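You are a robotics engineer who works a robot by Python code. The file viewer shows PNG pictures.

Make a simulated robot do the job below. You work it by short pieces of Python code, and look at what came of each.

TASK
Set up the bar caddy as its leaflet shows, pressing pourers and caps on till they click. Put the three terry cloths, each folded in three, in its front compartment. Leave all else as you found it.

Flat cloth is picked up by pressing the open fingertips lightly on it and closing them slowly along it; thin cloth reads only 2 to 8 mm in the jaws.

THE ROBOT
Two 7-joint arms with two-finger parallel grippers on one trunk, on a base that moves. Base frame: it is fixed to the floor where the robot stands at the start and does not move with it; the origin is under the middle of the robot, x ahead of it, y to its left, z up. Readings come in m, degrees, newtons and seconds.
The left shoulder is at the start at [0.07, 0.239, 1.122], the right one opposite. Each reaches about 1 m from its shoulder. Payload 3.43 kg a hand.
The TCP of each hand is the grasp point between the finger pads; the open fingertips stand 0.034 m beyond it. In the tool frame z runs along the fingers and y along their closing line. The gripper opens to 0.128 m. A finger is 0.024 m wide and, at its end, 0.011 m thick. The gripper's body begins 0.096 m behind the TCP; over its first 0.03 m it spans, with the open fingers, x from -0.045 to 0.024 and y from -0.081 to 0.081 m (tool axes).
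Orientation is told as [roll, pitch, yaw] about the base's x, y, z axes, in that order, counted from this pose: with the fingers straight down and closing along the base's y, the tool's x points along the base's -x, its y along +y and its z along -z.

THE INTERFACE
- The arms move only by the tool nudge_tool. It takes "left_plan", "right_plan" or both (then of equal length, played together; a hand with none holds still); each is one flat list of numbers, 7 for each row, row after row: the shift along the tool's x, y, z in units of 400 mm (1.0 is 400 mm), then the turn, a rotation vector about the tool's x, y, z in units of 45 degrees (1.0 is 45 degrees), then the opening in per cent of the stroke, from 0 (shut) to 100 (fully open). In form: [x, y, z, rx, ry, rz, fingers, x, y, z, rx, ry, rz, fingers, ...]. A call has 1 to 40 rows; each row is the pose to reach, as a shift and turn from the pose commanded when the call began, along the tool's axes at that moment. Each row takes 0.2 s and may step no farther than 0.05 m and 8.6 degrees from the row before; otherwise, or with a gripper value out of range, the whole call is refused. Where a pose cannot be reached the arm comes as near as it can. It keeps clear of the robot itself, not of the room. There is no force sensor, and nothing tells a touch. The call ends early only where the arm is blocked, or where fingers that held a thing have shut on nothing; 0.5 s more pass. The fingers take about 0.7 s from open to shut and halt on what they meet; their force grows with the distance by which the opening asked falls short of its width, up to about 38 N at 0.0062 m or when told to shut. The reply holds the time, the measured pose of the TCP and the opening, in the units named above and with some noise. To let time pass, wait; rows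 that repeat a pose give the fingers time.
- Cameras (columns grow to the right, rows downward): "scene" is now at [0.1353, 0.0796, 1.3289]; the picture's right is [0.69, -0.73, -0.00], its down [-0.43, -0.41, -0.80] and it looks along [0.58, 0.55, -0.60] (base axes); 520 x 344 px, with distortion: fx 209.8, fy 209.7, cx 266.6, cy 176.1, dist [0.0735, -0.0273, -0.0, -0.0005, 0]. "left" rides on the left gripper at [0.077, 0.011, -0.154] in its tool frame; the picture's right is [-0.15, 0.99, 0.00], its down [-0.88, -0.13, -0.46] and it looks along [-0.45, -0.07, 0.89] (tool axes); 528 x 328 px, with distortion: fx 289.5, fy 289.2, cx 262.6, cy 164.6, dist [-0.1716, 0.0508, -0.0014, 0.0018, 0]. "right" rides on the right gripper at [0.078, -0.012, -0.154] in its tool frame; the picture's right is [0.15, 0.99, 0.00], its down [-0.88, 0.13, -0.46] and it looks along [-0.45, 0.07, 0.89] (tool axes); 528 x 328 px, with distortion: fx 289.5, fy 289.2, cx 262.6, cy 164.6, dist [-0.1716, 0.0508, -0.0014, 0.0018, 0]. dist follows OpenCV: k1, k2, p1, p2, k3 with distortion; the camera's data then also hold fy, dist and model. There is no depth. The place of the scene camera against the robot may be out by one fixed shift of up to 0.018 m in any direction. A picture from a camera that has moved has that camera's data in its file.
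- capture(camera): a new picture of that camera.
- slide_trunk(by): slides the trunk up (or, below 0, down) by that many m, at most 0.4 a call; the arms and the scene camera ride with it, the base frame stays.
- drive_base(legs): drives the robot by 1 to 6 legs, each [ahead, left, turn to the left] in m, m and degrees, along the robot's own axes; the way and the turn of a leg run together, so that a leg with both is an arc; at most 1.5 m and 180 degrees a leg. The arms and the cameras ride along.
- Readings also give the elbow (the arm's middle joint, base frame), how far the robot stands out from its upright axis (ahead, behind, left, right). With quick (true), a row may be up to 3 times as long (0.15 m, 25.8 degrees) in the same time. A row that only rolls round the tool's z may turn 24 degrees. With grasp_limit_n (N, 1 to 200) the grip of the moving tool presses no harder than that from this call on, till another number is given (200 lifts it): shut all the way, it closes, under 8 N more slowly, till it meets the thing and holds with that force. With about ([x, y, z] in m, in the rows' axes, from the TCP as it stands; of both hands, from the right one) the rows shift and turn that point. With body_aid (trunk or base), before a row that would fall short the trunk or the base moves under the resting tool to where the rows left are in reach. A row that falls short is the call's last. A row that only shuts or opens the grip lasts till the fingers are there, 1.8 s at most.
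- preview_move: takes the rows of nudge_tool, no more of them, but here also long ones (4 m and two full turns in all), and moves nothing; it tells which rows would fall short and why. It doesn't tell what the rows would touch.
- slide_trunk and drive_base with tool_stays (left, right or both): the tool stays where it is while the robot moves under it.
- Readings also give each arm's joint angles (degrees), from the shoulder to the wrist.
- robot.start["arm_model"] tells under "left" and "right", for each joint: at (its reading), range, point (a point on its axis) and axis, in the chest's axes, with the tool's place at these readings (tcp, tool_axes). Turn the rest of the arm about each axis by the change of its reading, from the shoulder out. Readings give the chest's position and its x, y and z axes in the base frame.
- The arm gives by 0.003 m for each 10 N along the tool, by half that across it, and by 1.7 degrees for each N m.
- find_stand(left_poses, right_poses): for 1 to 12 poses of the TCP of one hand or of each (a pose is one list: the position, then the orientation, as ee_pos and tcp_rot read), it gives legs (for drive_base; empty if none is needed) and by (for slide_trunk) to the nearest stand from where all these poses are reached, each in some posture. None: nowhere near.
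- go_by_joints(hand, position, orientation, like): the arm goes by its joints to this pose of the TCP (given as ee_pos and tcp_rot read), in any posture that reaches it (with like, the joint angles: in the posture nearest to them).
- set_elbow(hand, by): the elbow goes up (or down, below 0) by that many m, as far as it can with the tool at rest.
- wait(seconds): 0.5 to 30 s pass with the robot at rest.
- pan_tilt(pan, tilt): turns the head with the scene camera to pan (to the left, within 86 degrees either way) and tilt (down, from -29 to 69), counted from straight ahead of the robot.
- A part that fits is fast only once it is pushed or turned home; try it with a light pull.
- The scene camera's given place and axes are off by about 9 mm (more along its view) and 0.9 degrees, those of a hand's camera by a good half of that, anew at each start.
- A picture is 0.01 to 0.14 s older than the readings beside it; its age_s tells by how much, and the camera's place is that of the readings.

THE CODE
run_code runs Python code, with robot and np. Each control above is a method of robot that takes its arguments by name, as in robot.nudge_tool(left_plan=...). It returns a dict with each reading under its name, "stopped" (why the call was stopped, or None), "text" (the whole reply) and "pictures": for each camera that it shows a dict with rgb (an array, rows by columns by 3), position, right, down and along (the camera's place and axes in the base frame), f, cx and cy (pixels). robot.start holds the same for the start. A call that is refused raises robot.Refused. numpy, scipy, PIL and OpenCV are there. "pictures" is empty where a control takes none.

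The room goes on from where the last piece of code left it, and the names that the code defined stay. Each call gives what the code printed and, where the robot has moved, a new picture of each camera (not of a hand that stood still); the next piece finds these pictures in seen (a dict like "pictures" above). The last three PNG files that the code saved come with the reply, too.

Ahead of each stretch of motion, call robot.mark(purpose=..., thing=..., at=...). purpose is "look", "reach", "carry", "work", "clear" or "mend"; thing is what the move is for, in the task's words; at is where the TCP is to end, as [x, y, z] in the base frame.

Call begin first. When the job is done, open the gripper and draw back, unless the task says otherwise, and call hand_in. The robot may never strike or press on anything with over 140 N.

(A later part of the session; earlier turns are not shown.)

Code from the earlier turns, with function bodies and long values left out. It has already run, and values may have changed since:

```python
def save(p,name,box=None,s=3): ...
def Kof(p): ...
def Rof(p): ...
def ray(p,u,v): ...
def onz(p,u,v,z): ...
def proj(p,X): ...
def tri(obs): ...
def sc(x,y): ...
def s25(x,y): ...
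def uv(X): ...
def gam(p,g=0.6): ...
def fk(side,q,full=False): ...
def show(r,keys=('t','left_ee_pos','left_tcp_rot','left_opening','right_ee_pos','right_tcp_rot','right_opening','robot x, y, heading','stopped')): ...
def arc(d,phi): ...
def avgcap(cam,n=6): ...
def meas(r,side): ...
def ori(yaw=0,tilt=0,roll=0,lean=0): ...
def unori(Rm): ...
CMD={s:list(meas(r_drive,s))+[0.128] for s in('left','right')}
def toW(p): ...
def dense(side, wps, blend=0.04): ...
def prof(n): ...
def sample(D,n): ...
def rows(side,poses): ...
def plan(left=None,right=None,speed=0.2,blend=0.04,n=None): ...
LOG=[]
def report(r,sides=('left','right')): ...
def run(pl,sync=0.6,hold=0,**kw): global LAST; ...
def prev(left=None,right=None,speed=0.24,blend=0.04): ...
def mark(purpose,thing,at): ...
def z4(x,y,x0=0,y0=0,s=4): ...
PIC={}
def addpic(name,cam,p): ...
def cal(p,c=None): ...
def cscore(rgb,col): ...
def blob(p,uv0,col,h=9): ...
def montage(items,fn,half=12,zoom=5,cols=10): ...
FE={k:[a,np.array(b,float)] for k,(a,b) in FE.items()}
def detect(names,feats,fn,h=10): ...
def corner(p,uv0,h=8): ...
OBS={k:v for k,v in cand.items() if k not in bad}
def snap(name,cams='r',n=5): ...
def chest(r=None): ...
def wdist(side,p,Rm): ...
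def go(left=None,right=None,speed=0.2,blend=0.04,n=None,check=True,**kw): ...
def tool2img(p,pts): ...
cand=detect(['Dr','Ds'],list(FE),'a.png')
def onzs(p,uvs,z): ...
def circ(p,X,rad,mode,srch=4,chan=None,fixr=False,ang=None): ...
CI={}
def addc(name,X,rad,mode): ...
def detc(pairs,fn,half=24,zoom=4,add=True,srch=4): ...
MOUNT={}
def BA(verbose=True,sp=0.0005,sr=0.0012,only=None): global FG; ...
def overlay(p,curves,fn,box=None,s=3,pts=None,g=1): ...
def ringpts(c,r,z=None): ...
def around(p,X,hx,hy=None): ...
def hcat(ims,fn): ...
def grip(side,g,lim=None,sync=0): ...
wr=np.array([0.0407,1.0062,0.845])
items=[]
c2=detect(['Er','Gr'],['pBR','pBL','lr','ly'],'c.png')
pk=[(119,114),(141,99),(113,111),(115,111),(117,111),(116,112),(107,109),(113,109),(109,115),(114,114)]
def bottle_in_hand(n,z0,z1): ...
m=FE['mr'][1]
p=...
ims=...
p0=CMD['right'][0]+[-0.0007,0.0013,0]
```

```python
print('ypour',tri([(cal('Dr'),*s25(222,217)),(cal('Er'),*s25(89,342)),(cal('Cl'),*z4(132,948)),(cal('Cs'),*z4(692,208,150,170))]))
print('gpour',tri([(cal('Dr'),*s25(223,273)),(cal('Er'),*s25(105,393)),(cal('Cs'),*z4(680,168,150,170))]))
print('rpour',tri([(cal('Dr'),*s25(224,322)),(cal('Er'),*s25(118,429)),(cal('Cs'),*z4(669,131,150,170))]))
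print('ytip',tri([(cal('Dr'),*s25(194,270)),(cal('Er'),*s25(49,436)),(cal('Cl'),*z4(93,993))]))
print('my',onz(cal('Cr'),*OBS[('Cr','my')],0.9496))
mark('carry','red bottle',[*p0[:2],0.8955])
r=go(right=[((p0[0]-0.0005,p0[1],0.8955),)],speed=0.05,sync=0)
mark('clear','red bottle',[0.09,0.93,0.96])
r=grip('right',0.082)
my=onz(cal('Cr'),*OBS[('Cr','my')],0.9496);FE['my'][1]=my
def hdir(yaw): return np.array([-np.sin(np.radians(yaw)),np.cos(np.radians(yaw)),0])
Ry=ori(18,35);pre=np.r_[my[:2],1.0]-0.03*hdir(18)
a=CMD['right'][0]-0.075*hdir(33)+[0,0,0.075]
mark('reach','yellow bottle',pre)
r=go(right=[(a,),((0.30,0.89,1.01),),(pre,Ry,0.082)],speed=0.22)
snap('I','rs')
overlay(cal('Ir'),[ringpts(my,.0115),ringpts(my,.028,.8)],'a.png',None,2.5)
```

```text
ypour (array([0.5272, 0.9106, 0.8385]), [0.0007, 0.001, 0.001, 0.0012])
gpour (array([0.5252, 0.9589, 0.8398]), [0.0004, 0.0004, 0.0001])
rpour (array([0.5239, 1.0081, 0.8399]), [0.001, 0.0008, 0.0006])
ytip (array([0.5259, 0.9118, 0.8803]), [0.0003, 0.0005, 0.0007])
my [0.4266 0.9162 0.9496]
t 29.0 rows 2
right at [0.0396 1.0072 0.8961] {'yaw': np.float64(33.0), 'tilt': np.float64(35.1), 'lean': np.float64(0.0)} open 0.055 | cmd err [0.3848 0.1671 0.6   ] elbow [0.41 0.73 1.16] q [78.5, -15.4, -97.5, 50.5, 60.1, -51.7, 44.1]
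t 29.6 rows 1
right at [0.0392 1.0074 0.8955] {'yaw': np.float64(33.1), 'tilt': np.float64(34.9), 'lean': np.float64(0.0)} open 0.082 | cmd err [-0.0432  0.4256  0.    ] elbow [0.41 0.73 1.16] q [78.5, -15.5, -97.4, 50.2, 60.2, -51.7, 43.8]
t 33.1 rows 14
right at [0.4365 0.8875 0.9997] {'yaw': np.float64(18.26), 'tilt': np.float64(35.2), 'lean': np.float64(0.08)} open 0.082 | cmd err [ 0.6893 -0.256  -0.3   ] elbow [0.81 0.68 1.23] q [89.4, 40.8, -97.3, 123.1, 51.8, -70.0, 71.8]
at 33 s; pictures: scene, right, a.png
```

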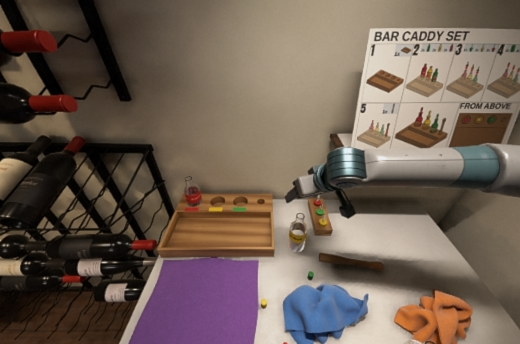

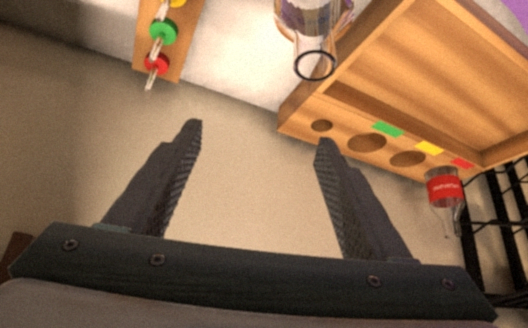

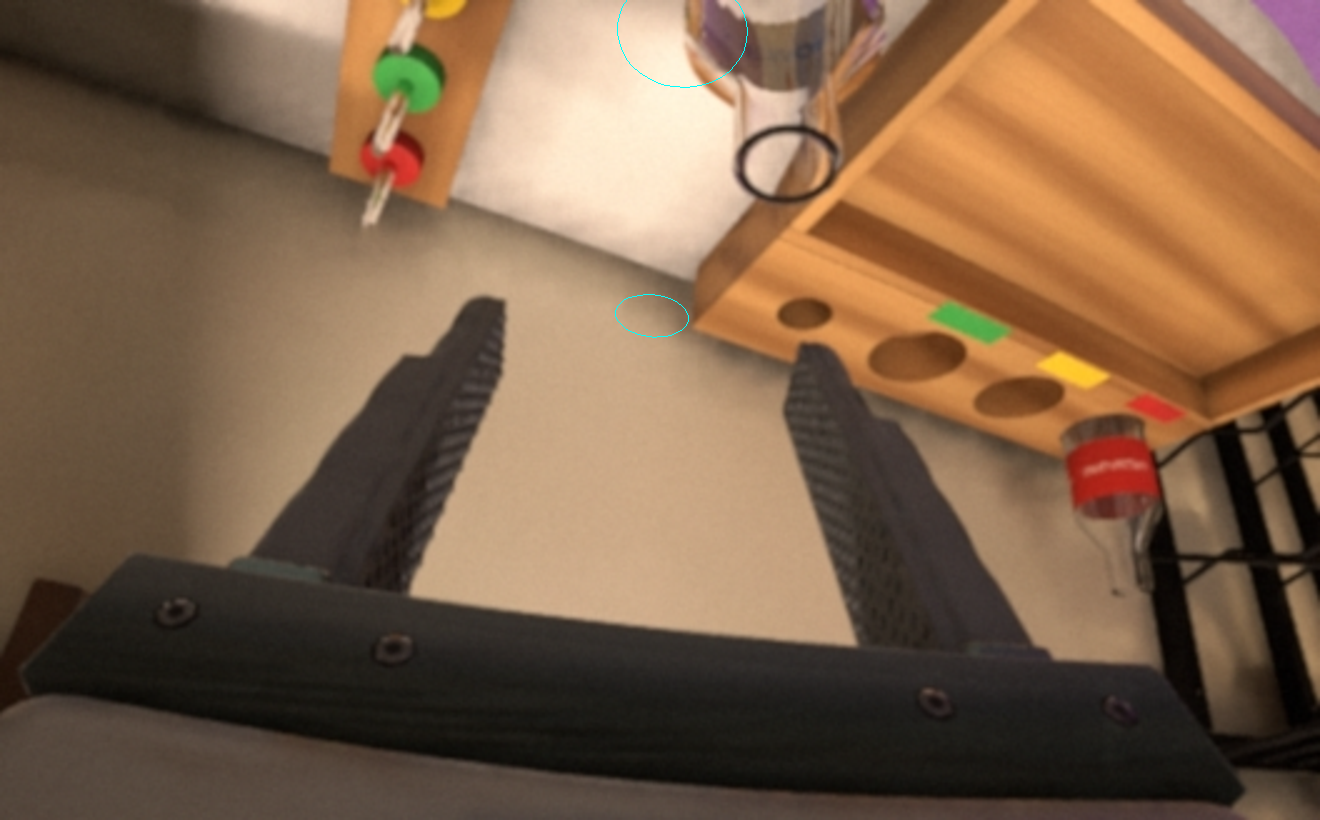

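```python
hcat([overlay(cal(n),[],None,(270,180,345,270),3.5) for n in('Cs','Es','Gs','Hs','Is')],'a.png')
p=cal('Ir');X=onz(p,*s25(788,163),0.9496);c=circ(p,X,.0115,'ridge');print(c['X'],c['r'],c['n'])
snap('I','l')
hcat([overlay(cal('Is'),[ringpts(c['X'],.0115),ringpts(c['X'],.028,.8)],None,(270,180,345,270),7),overlay(cal('Il'),[ringpts(c['X'],.0115),ringpts(c['X'],.028,.8)],None,(0,150,130,290),4.5)],'b.png')
print(LOG[-1])
```

```text
[0.4257 0.8424 0.9496] 0.011421667914639978 70
t: 33.1
left_ee_pos: [0.0789, 0.6166, 1.2132]
left_tcp_rot: [-0.1, 0.0, 67.4]
left_opening: 0.1279
left_joint angles: [22.2, 114.6, -1.3, 127.6, 121.5, -92.6, 32.9]
left_elbow: [-0.183, 0.4, 1.417]
right_ee_pos: [0.7372, 0.6593, 0.9997]
right_tcp_rot: [0.1, -35.2, 86.2]
right_opening: 0.082
right_joint angles: [89.4, 40.8, -97.3, 123.1, 51.8, -70.0, 71.8]
right_elbow: [1.002, 0.326, 1.233]
right joints allow a turn about the tool's z of: [150.0, -280.0]
trunk travel left (down, up): [-0.721, 0.219]
robot x, y, heading: [0.3874, 0.1289, 67.6]
stands out: [0.67, 0.3, 0.72, 0.57]
chest position: [0.3869, 0.1333, 1.2404]
chest axes: [[0.3803, 0.9248, -0.0028], [-0.9248, 0.3803, -0.001], [0.0002, 0.0029, 1.0]]
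head pan, tilt: [0.0, 38.1]
at 33 s; pictures: a.png, b.png
```

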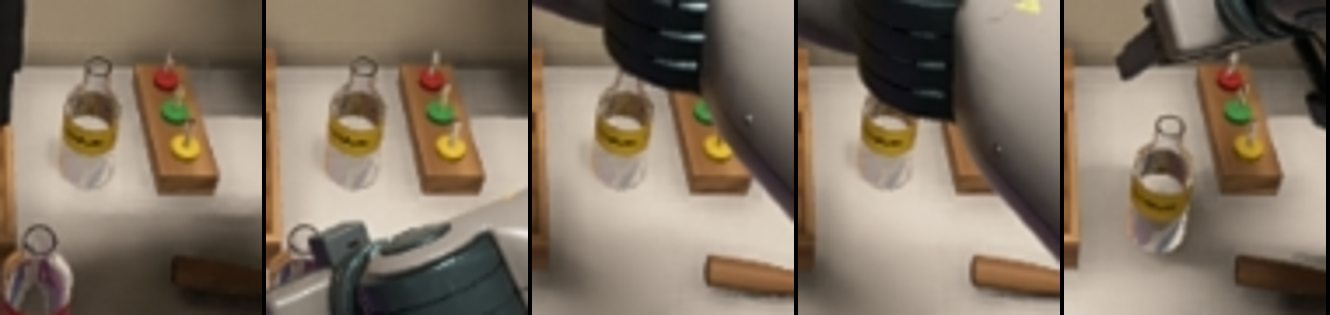

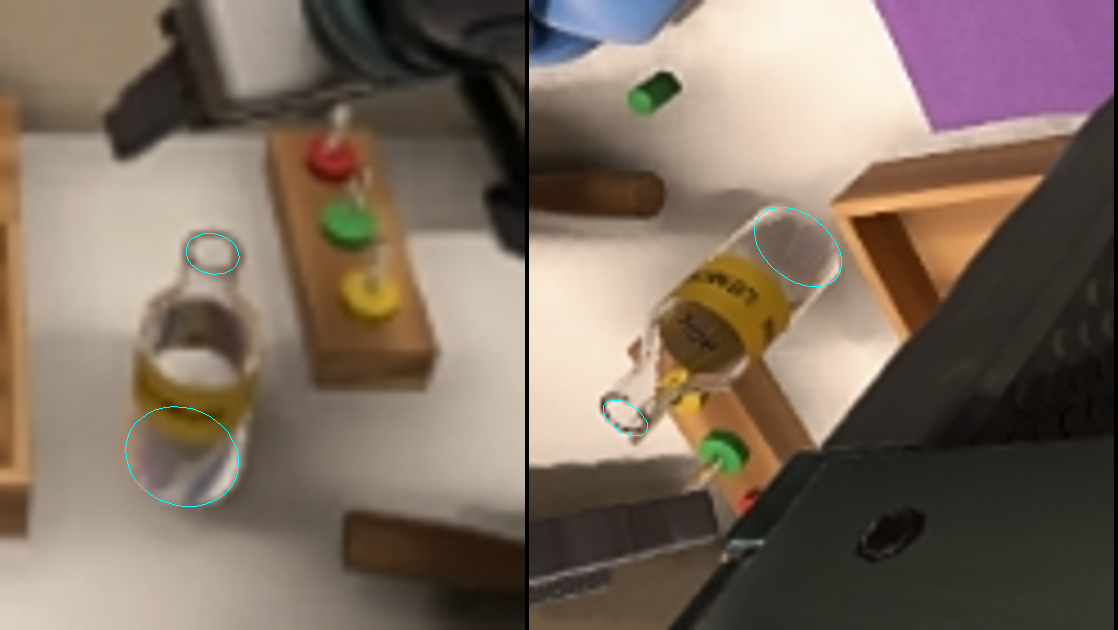

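```python
my=c['X'].copy();FE['my'][1]=my;OBS.pop(('Cr','my'))
gp=np.r_[my[:2],0.886]
mark('reach','yellow bottle',gp)
r=go(right=[((my[0]+0.002,my[1]-0.003,0.985),),(gp,Ry,0.082)],speed=0.15)
snap('J','r')
def tcpcam(n):
    p=cal(n);t,Rm=PIC[n]['tcp'];m=cal(MOUNT[p['cam']]);Rc=Rof(p)@Rof(m).T;return p['position']-Rc@m['position'],Rc
def inhand_cmp(n,axis,fn,z0=0.80,extra=[]):
    p=cal(n);overlay(p,[ringpts(axis,.028,z0+z) for z in (0,.052,.092)]+extra,fn,(160,10,370,240),4)
print(tcpcam('Jr')[0]);inhand_cmp('Jr',my,'a.png')
detc([('Ir',f) for f in('wy','wg','wm')]+[('Hr','wy')],'b.png',half=36,zoom=3,add=False)
```

```text
t 35.1 rows 8
right at [0.4259 0.8416 0.8854] {'yaw': np.float64(17.74), 'tilt': np.float64(35.1), 'lean': np.float64(-0.08)} open 0.082 | cmd err [ 0.2568 -0.7703 -0.6   ] elbow [0.8  0.68 1.16] q [77.2, 38.9, -103.1, 125.4, 33.7, -70.5, 81.3]
[0.426  0.8409 0.8855]
Ir wy [0.1283 1.007  0.8447] 0.0286 72
Ir wg [0.2188 1.0072 0.8451] 0.0285 64
Ir wm [0.2997 1.0086 0.8442] 0.0149 72
Hr wy [0.1279 1.0069 0.8447] 0.0289 56
at 35 s; pictures: scene, right, a.png, b.png
```

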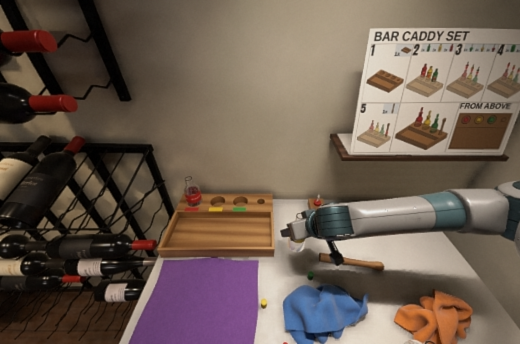

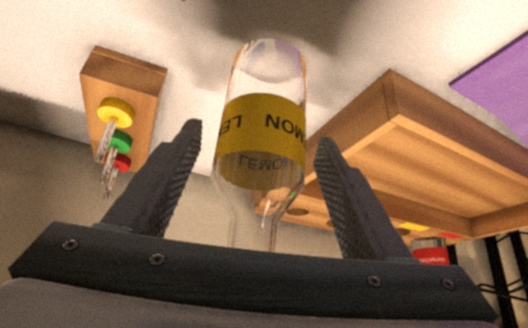

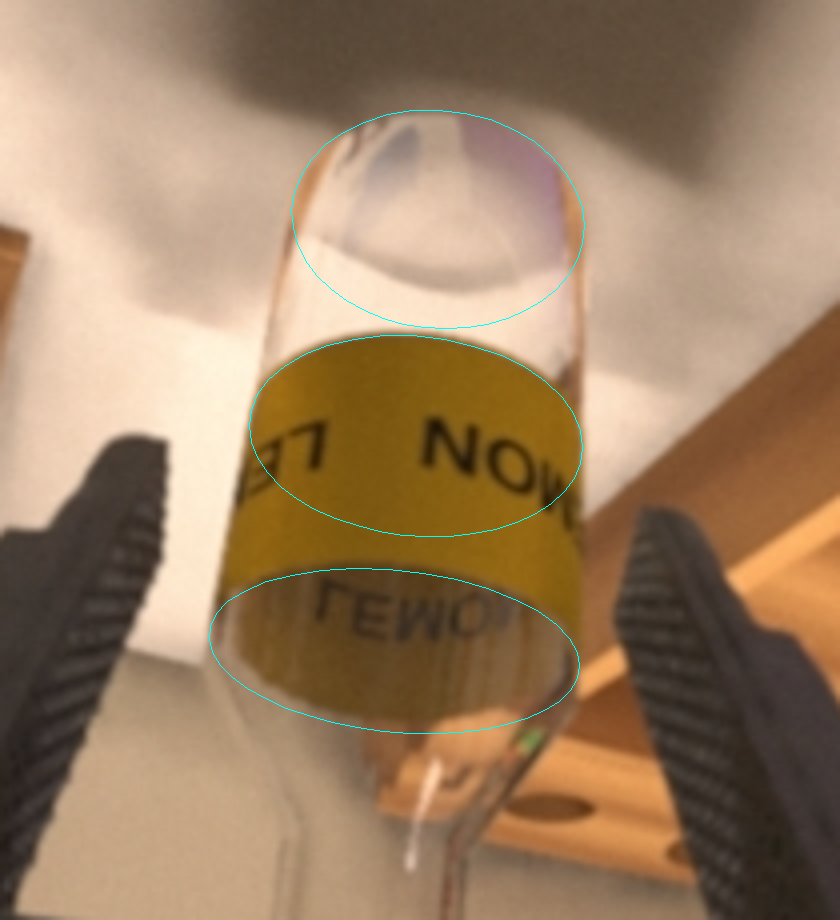

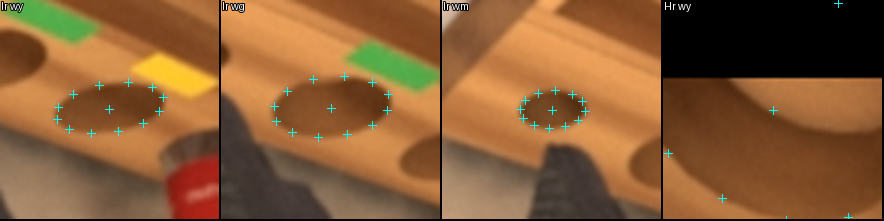

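```python
tc,Rc=tcpcam('Jr');offb=Rc.T@(np.r_[my[:2],0.80]-tc);offb[1]=0;print(offb)
r=grip('right',0,25)
wy=FE['wy'][1];Rp=ori(12,35);tp=np.r_[wy[:2],0.857]-Rp@offb;print(tp)
mark('carry','yellow bottle',tp)
r=go(right=[((my[0]-0.005,my[1]+0.003,0.965),),((tp[0]+0.02,tp[1]-0.012,0.965),Rp),(tp,)],speed=0.2,sync=0.5)
snap('K','r')
def well_check(n,f,ang):
    p=cal(n);tc,Rc=tcpcam(n);ax=tc+Rc@offb
    c=circ(p,FE[f][1],.029,'out',srch=5,fixr=True,ang=ang);print('axis',ax,'well seen',c['X'],c['n'],'well',FE[f][1])
    inhand_cmp(n,ax,'a.png',ax[2],[ringpts(c['X'],.029)]);return c['X']-ax
e=well_check('Kr','wy',(205,360));print(e)
```

```text
[0.0479 0.     0.0708]
t 36.4 rows 1
right at [0.4257 0.8421 0.8858] {'yaw': np.float64(17.79), 'tilt': np.float64(34.9), 'lean': np.float64(-0.16)} open 0.0552 | cmd err [-0.0846  0.1555  0.16  ] elbow [0.8  0.68 1.16] q [77.3, 38.7, -103.0, 125.3, 34.1, -70.7, 81.1]
[0.1282 1.0059 0.9425]
t 39.7 rows 14
right at [0.1278 1.006  0.9426] {'yaw': np.float64(12.19), 'tilt': np.float64(35.0), 'lean': np.float64(-0.16)} open 0.0552 | cmd err [-0.3967  0.1755  0.1055] elbow [0.47 0.75 1.18] q [82.6, -6.3, -95.5, 68.4, 51.4, -68.9, 71.2]
axis [0.1278 1.0068 0.8571] well seen [0.1276 1.0078 0.8447] 48 well [0.1279 1.0072 0.8447]
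[-0.0003  0.001  -0.0124]
at 40 s; pictures: scene, right, a.png
```

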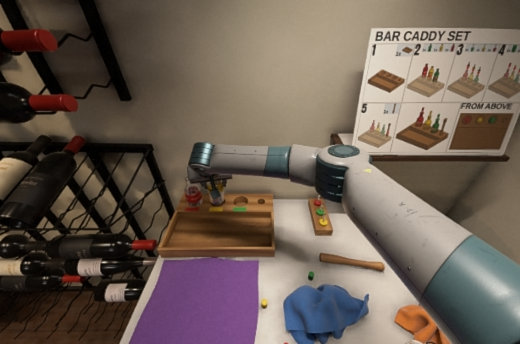

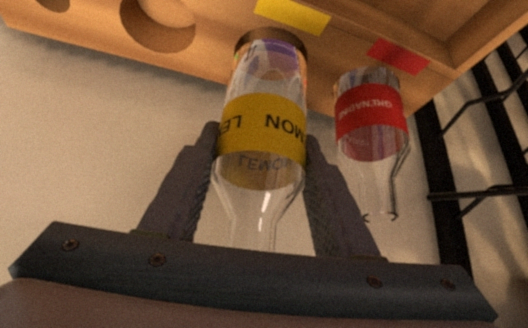

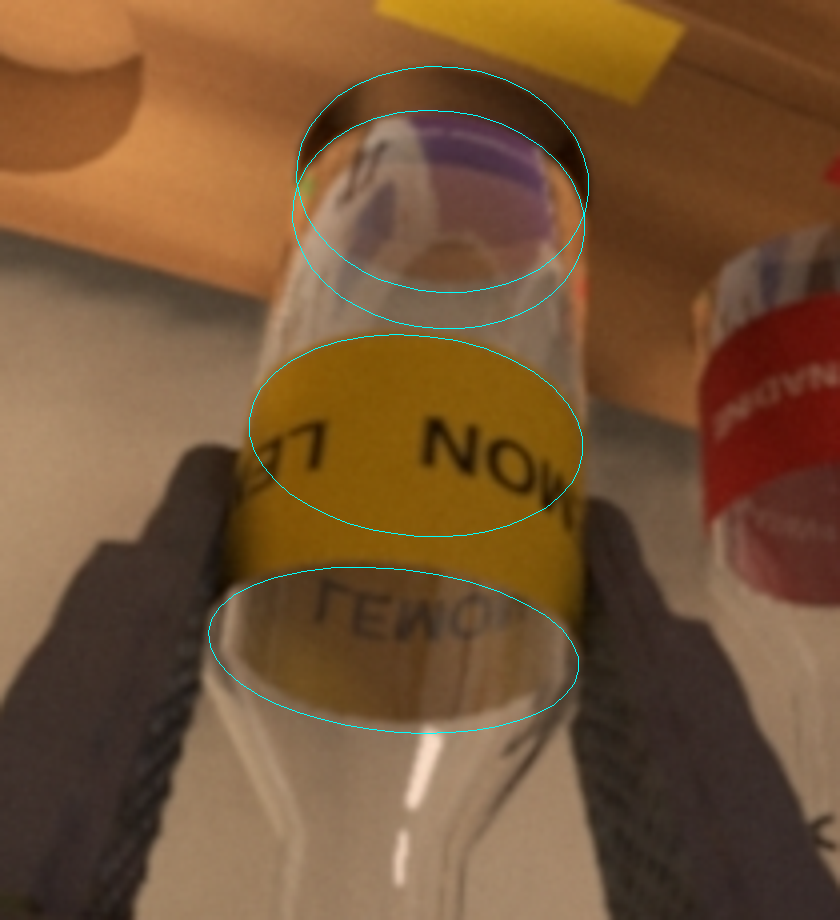

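```python
p0=CMD['right'][0]+[-0.0001,0.0007,0]
mark('carry','yellow bottle',[*p0[:2],0.895])
r=go(right=[(p0-[0,0,.004],),((*p0[:2],0.895),)],speed=0.05,sync=0)
mark('clear','yellow bottle',[0.14,0.94,0.96])
r=grip('right',0.069)
snap('L','r')
robot.pan_tilt(pan=-5,tilt=52)
snap('L','s')
save(PIC['Ls'],'a.png',None,2.5);save(PIC['Br'],'b.png',(0,20,130,150),6);save(PIC['Bs'],'c.png',(350,210,460,310),8)
```

```text
t 41.4 rows 8
right at [0.128  1.0074 0.8958] {'yaw': np.float64(12.19), 'tilt': np.float64(35.0), 'lean': np.float64(-0.16)} open 0.0552 | cmd err [0.1012 0.7626 0.8   ] elbow [0.47 0.75 1.16] q [78.9, -7.2, -97.8, 65.2, 48.7, -65.3, 71.8]
t 42.0 rows 1
right at [0.1281 1.0073 0.8943] {'yaw': np.float64(12.23), 'tilt': np.float64(35.0), 'lean': np.float64(-0.25)} open 0.0691 | cmd err [ 0.1386  0.6699 -0.7   ] elbow [0.47 0.75 1.16] q [78.8, -7.3, -97.9, 65.1, 48.5, -65.2, 71.8]
at 43 s; pictures: scene, right, a.png, b.png, c.png
```

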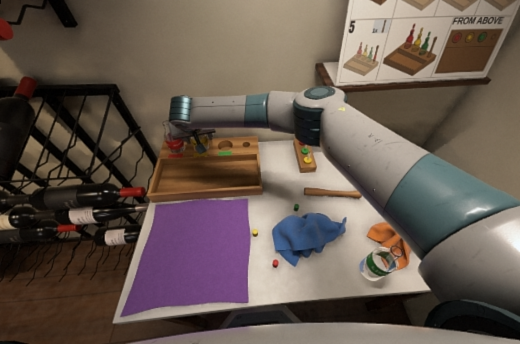

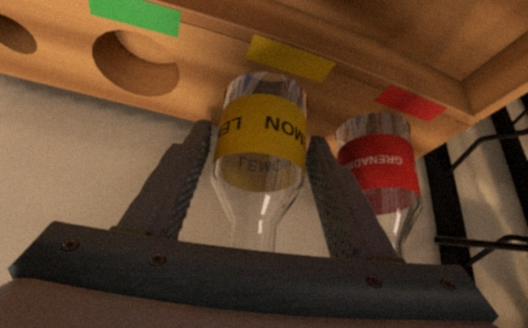

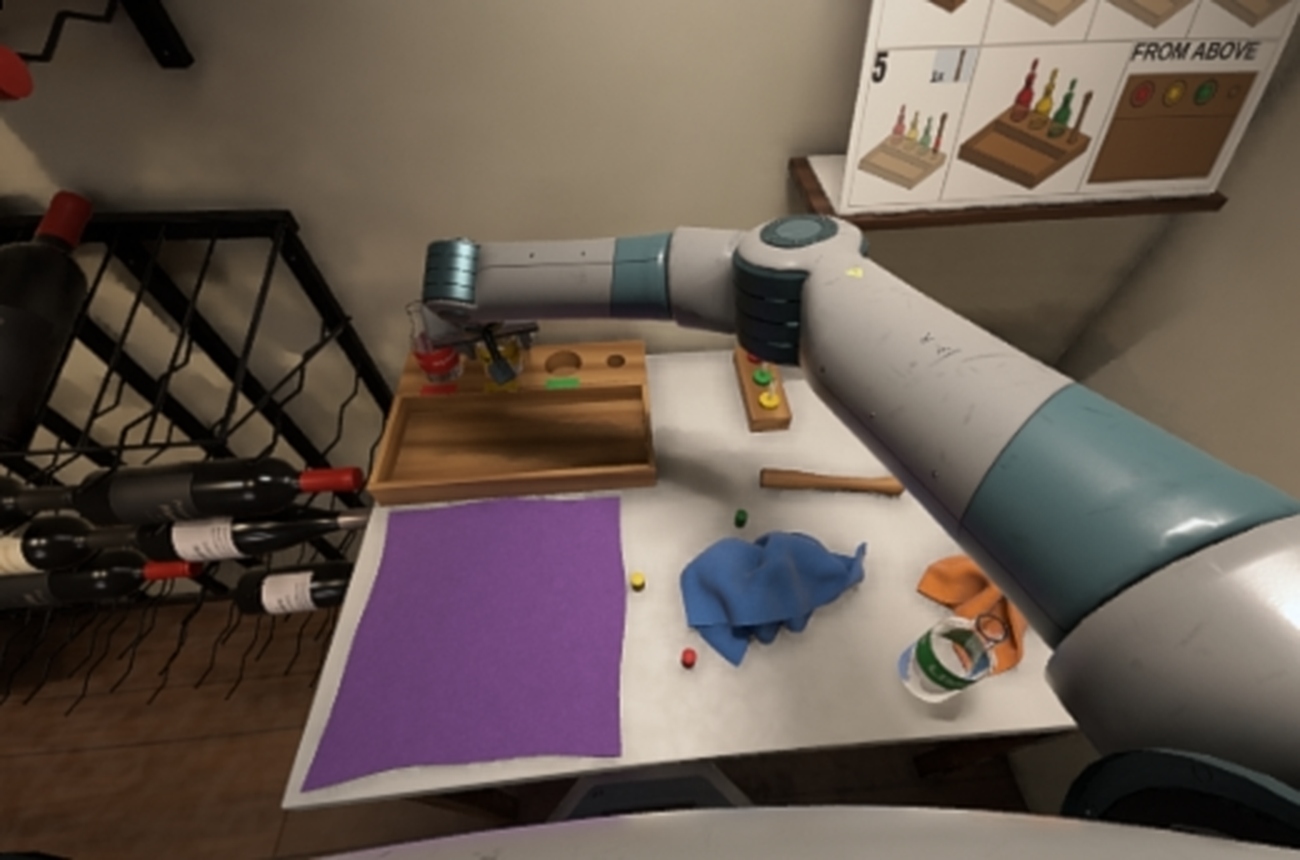

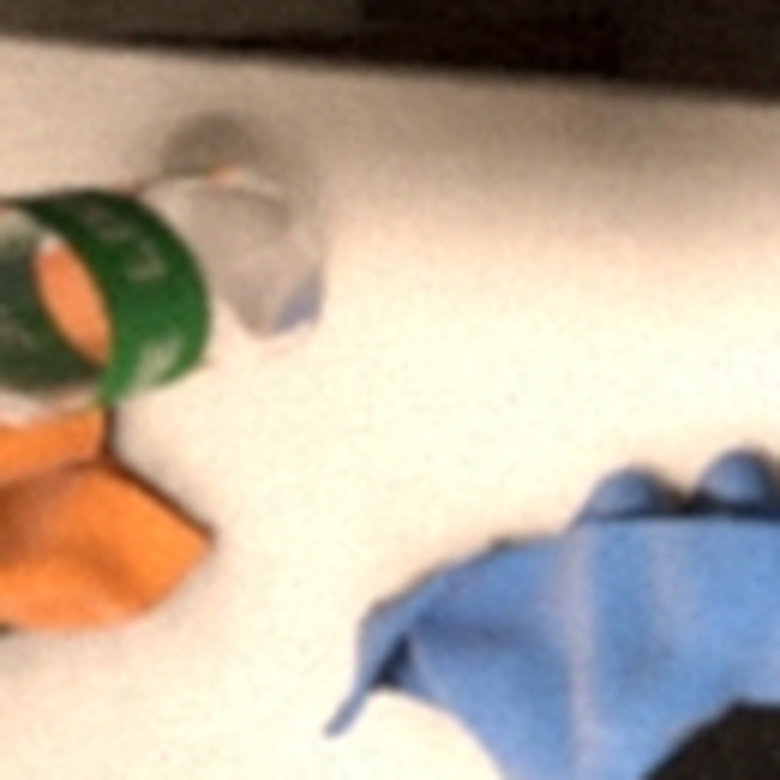

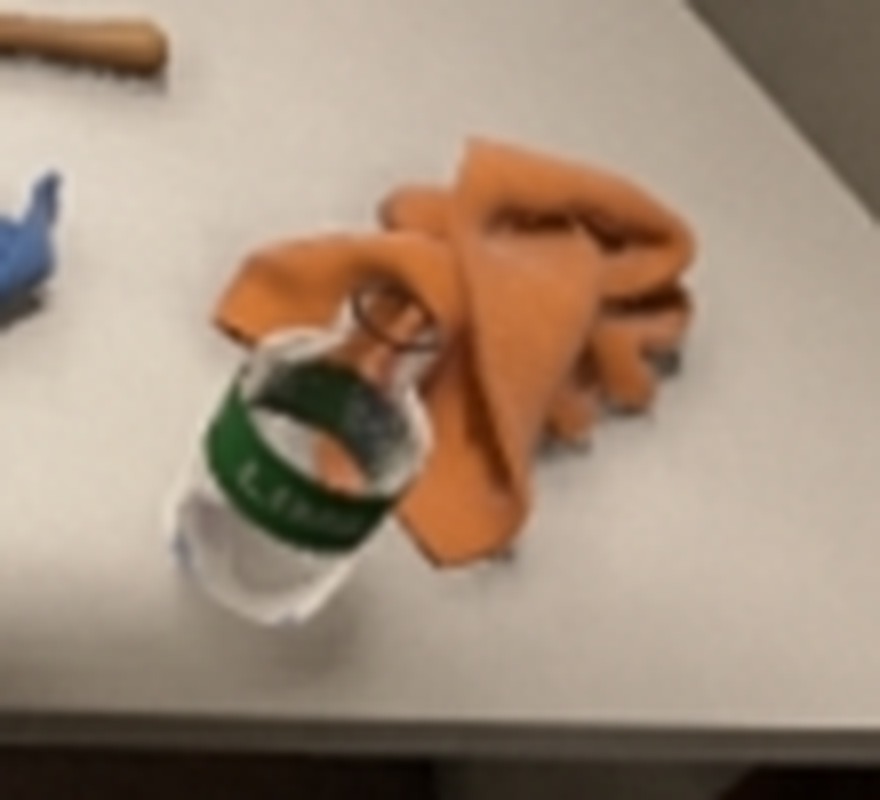

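```python
p=cal('Ls');X=onz(p,*s25(992,627),0.9496);c=circ(p,X,.0115,'ridge',srch=2.5);print(c['X'],c['r'],c['n'])
print(tri([(p,*c['uv']),(cal('Bs'),*z4(395,316,350,210,8))]))
mg=c['X'].copy()
a=CMD['right'][0]-0.075*hdir(12)+[0,0,0.075]
for yaw in (50,65,80,95):
    Rg=ori(yaw,35);pre=np.r_[mg[:2],0.99]
    print(yaw,wdist('right',pre,Rg),wdist('right',np.r_[mg[:2],.886],Rg))
    prev(right=[(a,),((0.60,0.78,1.01),ori(yaw*.8,35)),(pre,Rg),(np.r_[mg[:2],.886],)])
```

```text
[0.6274 0.5306 0.9496] 0.011448057971663698 70
(array([0.6257, 0.5302, 0.9509]), [0.0008, 0.0008])
50 0.22021284744260256 0.26726378832292436
right hand would fall short: row 16, 17, 18, 19, 20, 21, 22, 23 (row 16: joint 4 at its end (1 is at the shoulder); short by 0.014 m and 0.0 degrees; the last pose is in reach with the trunk moved by 0.1 m; with body_aid the robot looks for a place from which the rows are in reach)
65 0.25132543692544634 0.29342922420186524
right hand would fall short: row 17, 18, 19, 20, 21, 22, 23 (row 17: joint 4 at its end (1 is at the shoulder); short by 0.013 m and 1.0 degrees; the last pose is in reach with the trunk moved by 0.05 m; with body_aid the robot looks for a place from which the rows are in reach)
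80 0.279377805690509 0.3177863947408475
right hand would fall short: row 18, 19, 20, 21 (row 18: joint 4 at its end (1 is at the shoulder); short by 0.005 m and 0.0 degrees; another posture of the arm reaches the last pose; with body_aid the robot looks for a place from which the rows are in reach)
95 0.30354833224800587 0.33923122553869905
every row is in reach
at 43 s; pictures: scene
```

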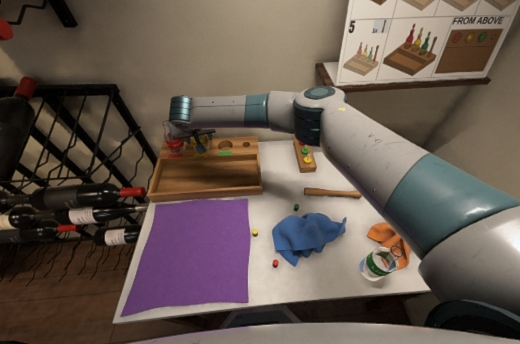

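```python
Rg=ori(100,35);pre=np.r_[mg[:2],0.98]-0.06*hdir(100)
mark('reach','green bottle',pre)
r=go(right=[(a,),((0.45,0.86,1.01),ori(35,35),0.085),((0.70,0.72,1.01),ori(78,35)),(pre,Rg,0.085)],speed=0.24,blend=0.08)
snap('M','rs')
p=cal('Mr');c=circ(p,mg,.0115,'ridge',srch=6);print(c['X'],c['r'],c['n'])
overlay(p,[ringpts(c['X'],.0115),ringpts(c['X'],.028,.8)],'a.png',None,2.5)
```

```text
t 48.7 rows 22
right at [0.6864 0.5406 0.9801] {'yaw': np.float64(99.72), 'tilt': np.float64(35.4), 'lean': np.float64(0.16)} open 0.0841 | cmd err [-0.1369 -0.4506  0.1   ] elbow [0.97 0.27 1.23] q [90.2, 102.8, -103.6, 135.3, 115.1, -69.1, -76.0]
[0.6257 0.5283 0.9496] 0.011210717481878239 39
at 49 s; pictures: scene, right, a.png
```

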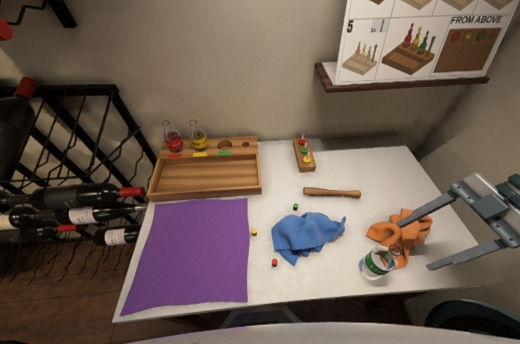

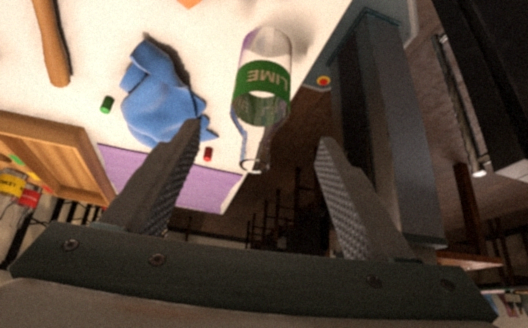

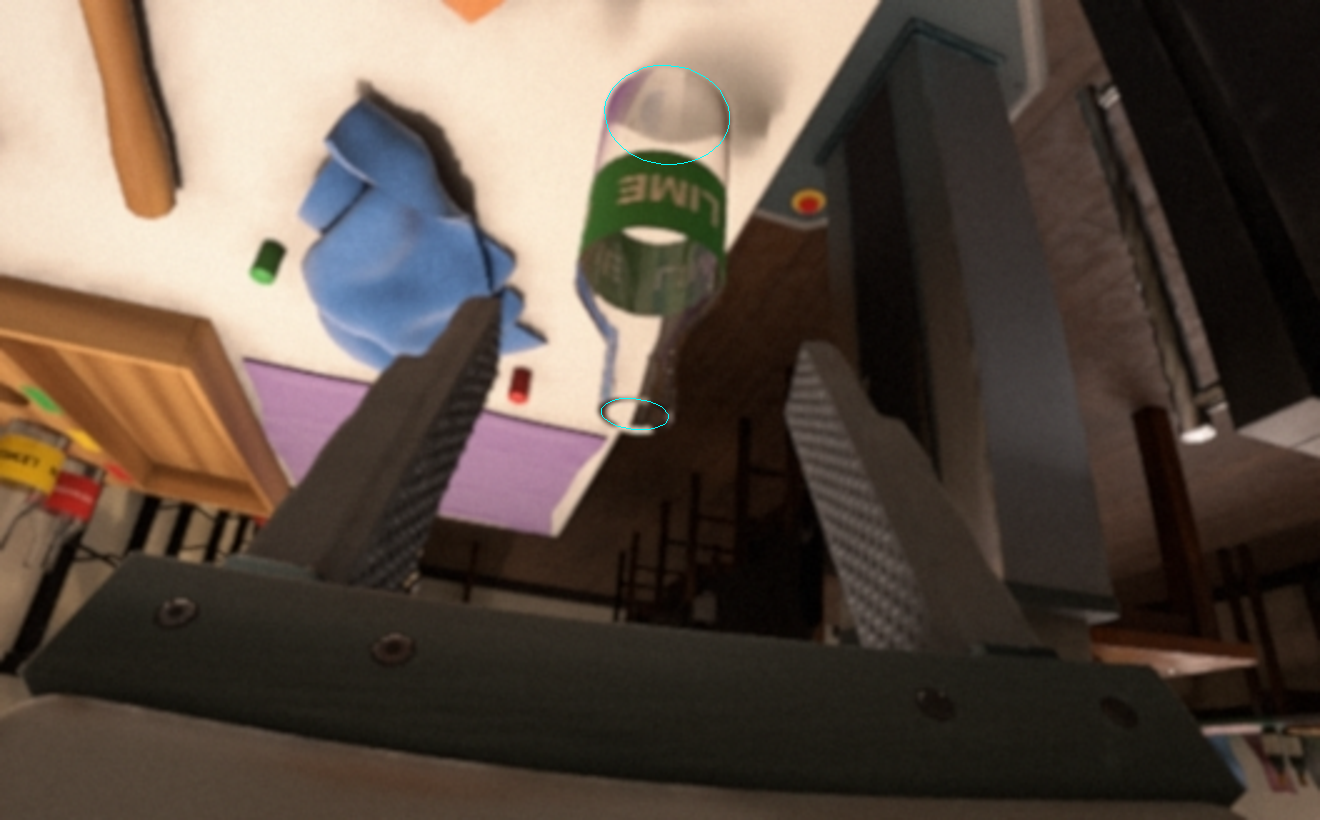

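```python
mg=np.array([0.6260,0.5280,0.9496]);gp=np.r_[mg[:2],0.886]
mark('reach','green bottle',gp)
r=go(right=[(gp+[0,0,0.03]-0.012*hdir(100),),(gp,Rg,0.085)],speed=0.15)
snap('N','r')
def label_axis(n,col,X,z0=0.80):
    p=cal(n);hd=np.degrees(np.arctan2(*(p['position']-X)[[1,0]]));o=[]
    for z,mode in((.052,'in'),(.092,'out')):
        c=circ(p,[X[0],X[1],z0+z],.028,mode,srch=5,chan=col,fixr=True,ang=(hd-65,hd+65));o.append(c['X']);print(n,c['X'],c['n'])
    return np.mean(o,0)
print(label_axis('Jr','y',my)-my); print(label_axis('Er','r',FE['mr'][1])-FE['mr'][1])
ag=label_axis('Nr','g',mg);print(ag,tcpcam('Nr')[0])
inhand_cmp('Nr',mg,'a.png')
```

```text
t 50.7 rows 7
right at [0.6252 0.5276 0.8855] {'yaw': np.float64(100.1), 'tilt': np.float64(34.9), 'lean': np.float64(-0.0)} open 0.0841 | cmd err [-0.8247 -0.3864 -0.5   ] elbow [0.98 0.34 1.23] q [79.0, 92.5, -114.8, 138.9, 97.0, -47.8, -67.9]
Jr [0.4253 0.8427 0.852 ] 42
Jr [0.4262 0.8411 0.892 ] 23
[ 0.0001 -0.0005 -0.0776]
Er [0.3599 0.7306 0.852 ] 46
Er [0.3604 0.7289 0.892 ] 34
[ 0.0003  0.0001 -0.0776]
Nr [0.6253 0.5279 0.852 ] 45
Nr [0.628  0.5285 0.892 ] 41
[0.6267 0.5282 0.872 ] [0.6261 0.5254 0.8856]
at 51 s; pictures: scene, right, a.png
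```

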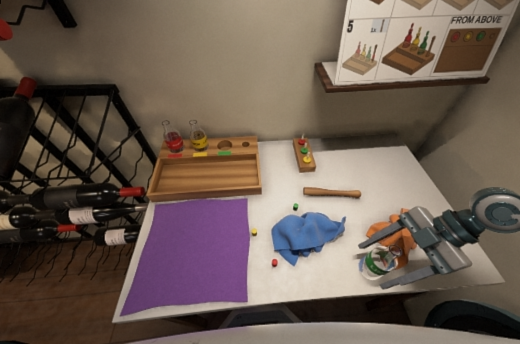

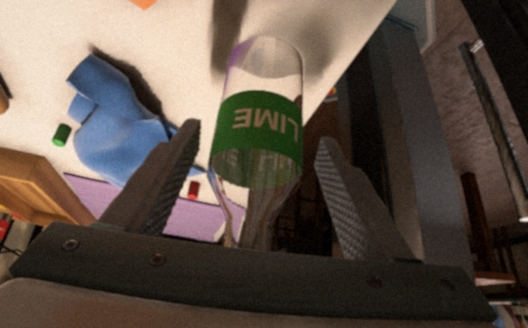

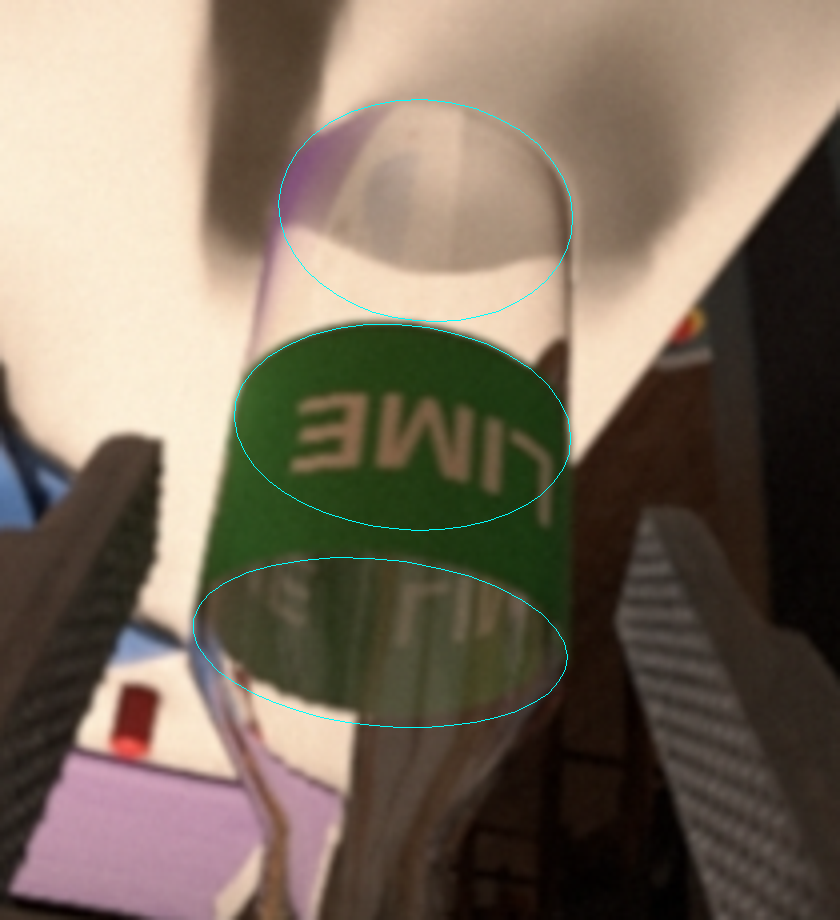

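```python
tc,Rc=tcpcam('Nr');offb=Rc.T@(np.r_[0.6264,0.5281,0.80]-tc);print(offb)
p0=CMD['right'][0]+Rc[:,1]*offb[1];offb[1]=0
r=run({'right':[(p0,CMD['right'][1],0.072)]},sync=0)
r=grip('right',0,25)
wg=FE['wg'][1];Rp=ori(10,35);tp=np.r_[wg[:2],0.857]-Rp@offb;print(tp)
mark('carry','green bottle',tp)
r=go(right=[((0.634,0.54,0.965),),((0.60,0.70,0.985),ori(72,35)),((0.40,0.86,0.98),ori(30,35)),((tp[0]+0.02,tp[1]-0.012,0.965),Rp),(tp,)],speed=0.22,sync=0.5,blend=0.06)
snap('O','r')
e=well_check('Or','wg',(205,360));print(e)
```

```text
[ 0.0496 -0.0027  0.0698]
t 51.5 rows 1
right at [0.6245 0.5307 0.8859] {'yaw': np.float64(100.21), 'tilt': np.float64(34.9), 'lean': np.float64(0.16)} open 0.0721 | cmd err [-0.5491  0.2274  0.2039] elbow [0.98 0.34 1.23] q [79.1, 92.0, -114.5, 138.6, 97.3, -48.0, -67.8]
t 52.5 rows 1
right at [0.6248 0.5302 0.8854] {'yaw': np.float64(100.14), 'tilt': np.float64(34.9), 'lean': np.float64(-0.08)} open 0.0554 | cmd err [-0.2317 -0.2915 -0.2961] elbow [0.98 0.34 1.23] q [78.9, 92.1, -114.5, 138.7, 97.0, -47.8, -67.8]
[0.218  1.0079 0.9426]
t 57.9 rows 20
right at [0.2186 1.008  0.9428] {'yaw': np.float64(10.23), 'tilt': np.float64(34.9), 'lean': np.float64(-0.25)} open 0.0554 | cmd err [0.5806 0.097  0.2091] elbow [0.56 0.76 1.18] q [82.7, 5.4, -95.2, 81.1, 49.8, -70.8, 73.8]
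axis [0.2191 1.0068 0.8572] well seen [0.2186 1.008  0.8451] 48 well [0.2181 1.0073 0.8451]
[-0.0005  0.0012 -0.0121]
at 58 s; pictures: scene, right, a.png
```

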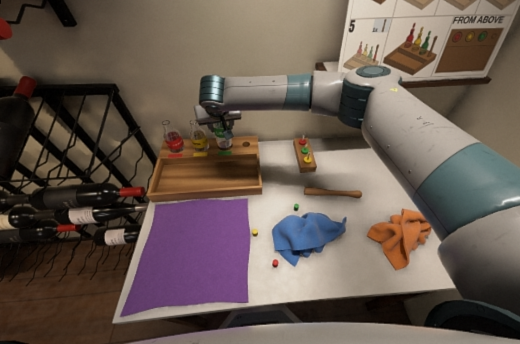

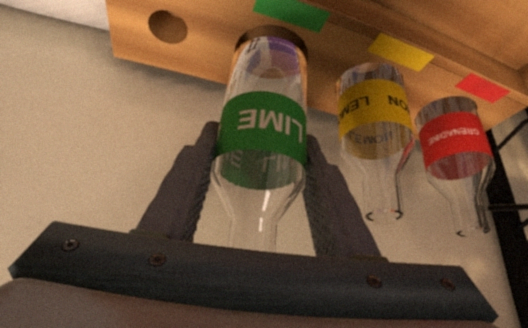

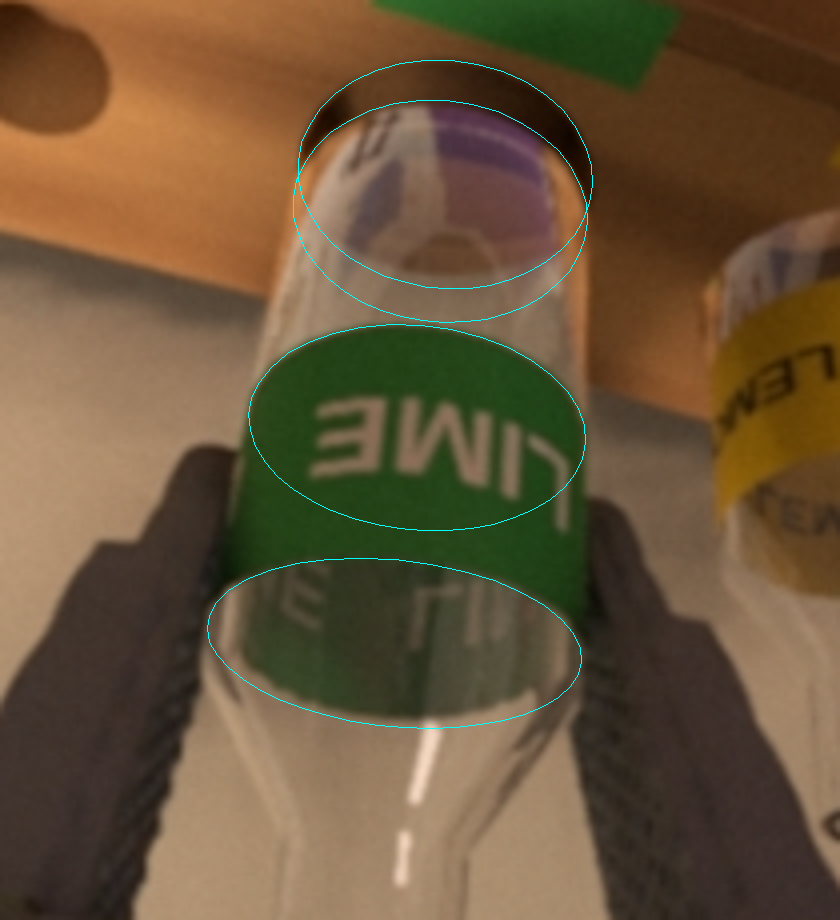

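```python
p0=CMD['right'][0]+[-0.0007,0.0009,0]
mark('carry','green bottle',[*p0[:2],0.895])
r=go(right=[(p0-[0,0,.004],),((*p0[:2],0.895),)],speed=0.05,sync=0)
mark('clear','green bottle',[0.23,0.93,0.97])
r=grip('right',0.069)
pr=np.array([0.5239,1.0081,0.840]);Rq=ori(12,35)
pre=np.r_[pr[:2],0.935]-0.03*hdir(12)
a=CMD['right'][0]-0.075*hdir(10)+[0,0,0.07]
mark('reach','red pourer',pre)
r=go(right=[(a,),((0.45,0.95,0.965),None,0.05),(pre,Rq,0.04)],speed=0.2)
snap('Q','rs')
save(PIC['Qr'],'a.png',None,2.5)
```

```text
t 59.8 rows 8
right at [0.2176 1.0091 0.8956] {'yaw': np.float64(10.23), 'tilt': np.float64(35.0), 'lean': np.float64(-0.25)} open 0.0554 | cmd err [0.0022 0.2592 0.6   ] elbow [0.55 0.76 1.16] q [79.2, 4.5, -97.5, 78.2, 46.6, -67.3, 74.6]
t 60.4 rows 1
right at [0.2175 1.0093 0.8944] {'yaw': np.float64(10.17), 'tilt': np.float64(34.9), 'lean': np.float64(-0.33)} open 0.0693 | cmd err [-0.1654  0.4072 -0.6   ] elbow [0.55 0.75 1.16] q [79.1, 4.4, -97.5, 78.0, 46.7, -67.3, 74.6]
t 64.4 rows 14
right at [0.5296 0.9776 0.9345] {'yaw': np.float64(12.01), 'tilt': np.float64(34.9), 'lean': np.float64(0.16)} open 0.0404 | cmd err [-0.5768 -1.1966 -0.5   ] elbow [0.83 0.66 1.2 ] q [83.2, 45.0, -98.0, 105.3, 51.2, -58.2, 60.7]
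at 64 s; pictures: scene, right, a.png
```

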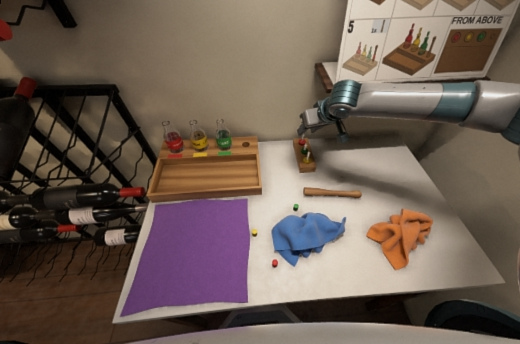

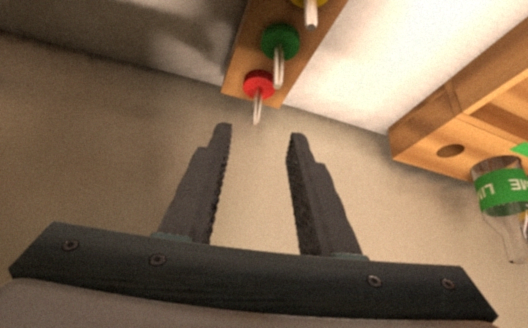

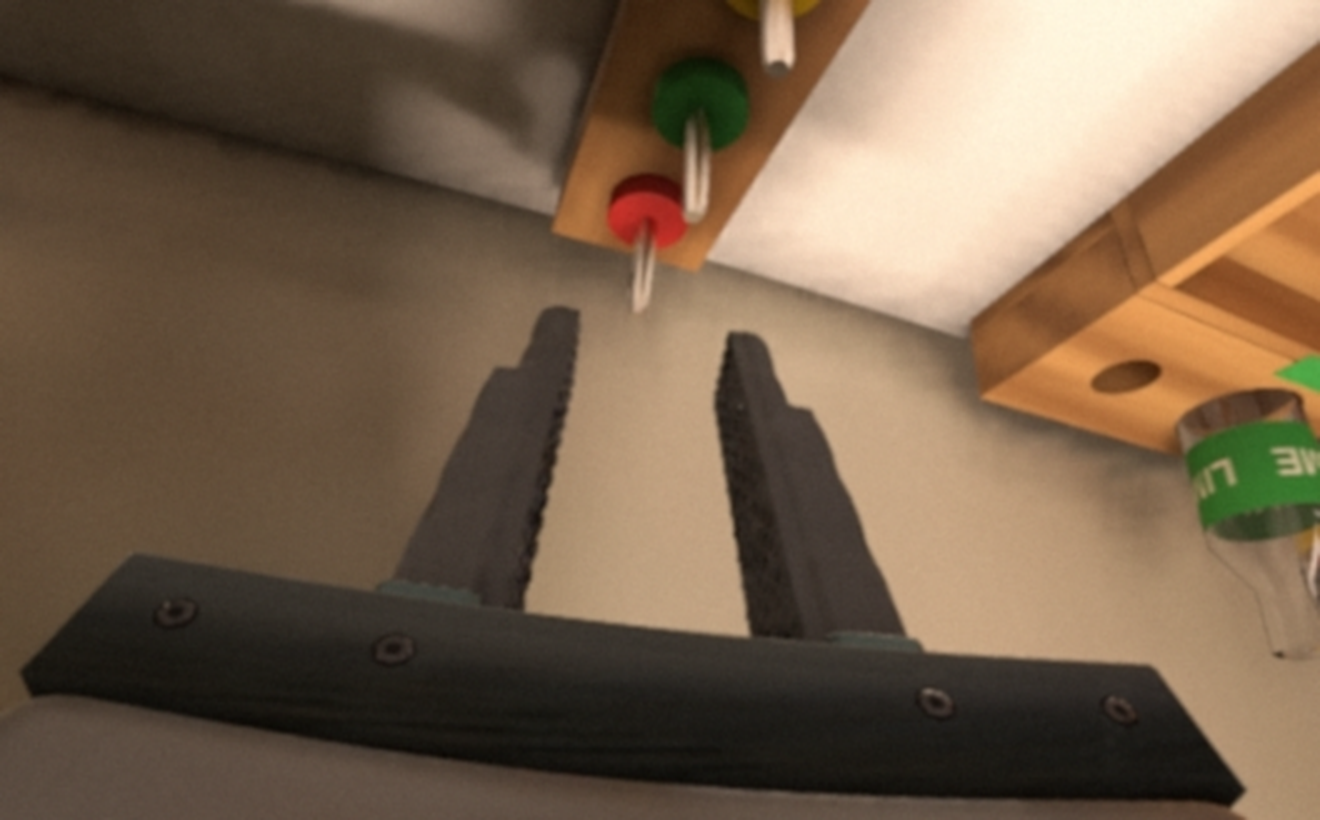

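```python
for k,X in(('r',(0.5239,1.0081,0.840)),('g',(0.5252,0.9589,0.840)),('y',(0.5268,0.9106,0.840))): addc('k'+k,X,0.015,'in')
ims=[]
for n,h in(('Qr',62),('Ir',50),('Jr',52),('Dr',44),('Er',48)):
    p=cal(n);cv=[];
    for k in 'rgy':
        X=FE['k'+k][1];cv+=[ringpts(X,.015),ringpts(X,.015,X[2]-.008)[18:],ringpts(X,.003,X[2]+.04)]
    c=proj(p,FE['kg'][1]+[0,0,.015])[0]
    if n=='Qr': c=c+[0,12]
    if n=='Ir': c=c+[0,6]
    ims.append(overlay(p,cv,None,(c[0]-h*.55,c[1]-h*1.05,c[0]+h*.55,c[1]+h*1.05),400/h))
hcat(ims[:3],'a.png');hcat(ims[3:],'b.png')
```

```text
at 64 s; pictures: a.png, b.png
```

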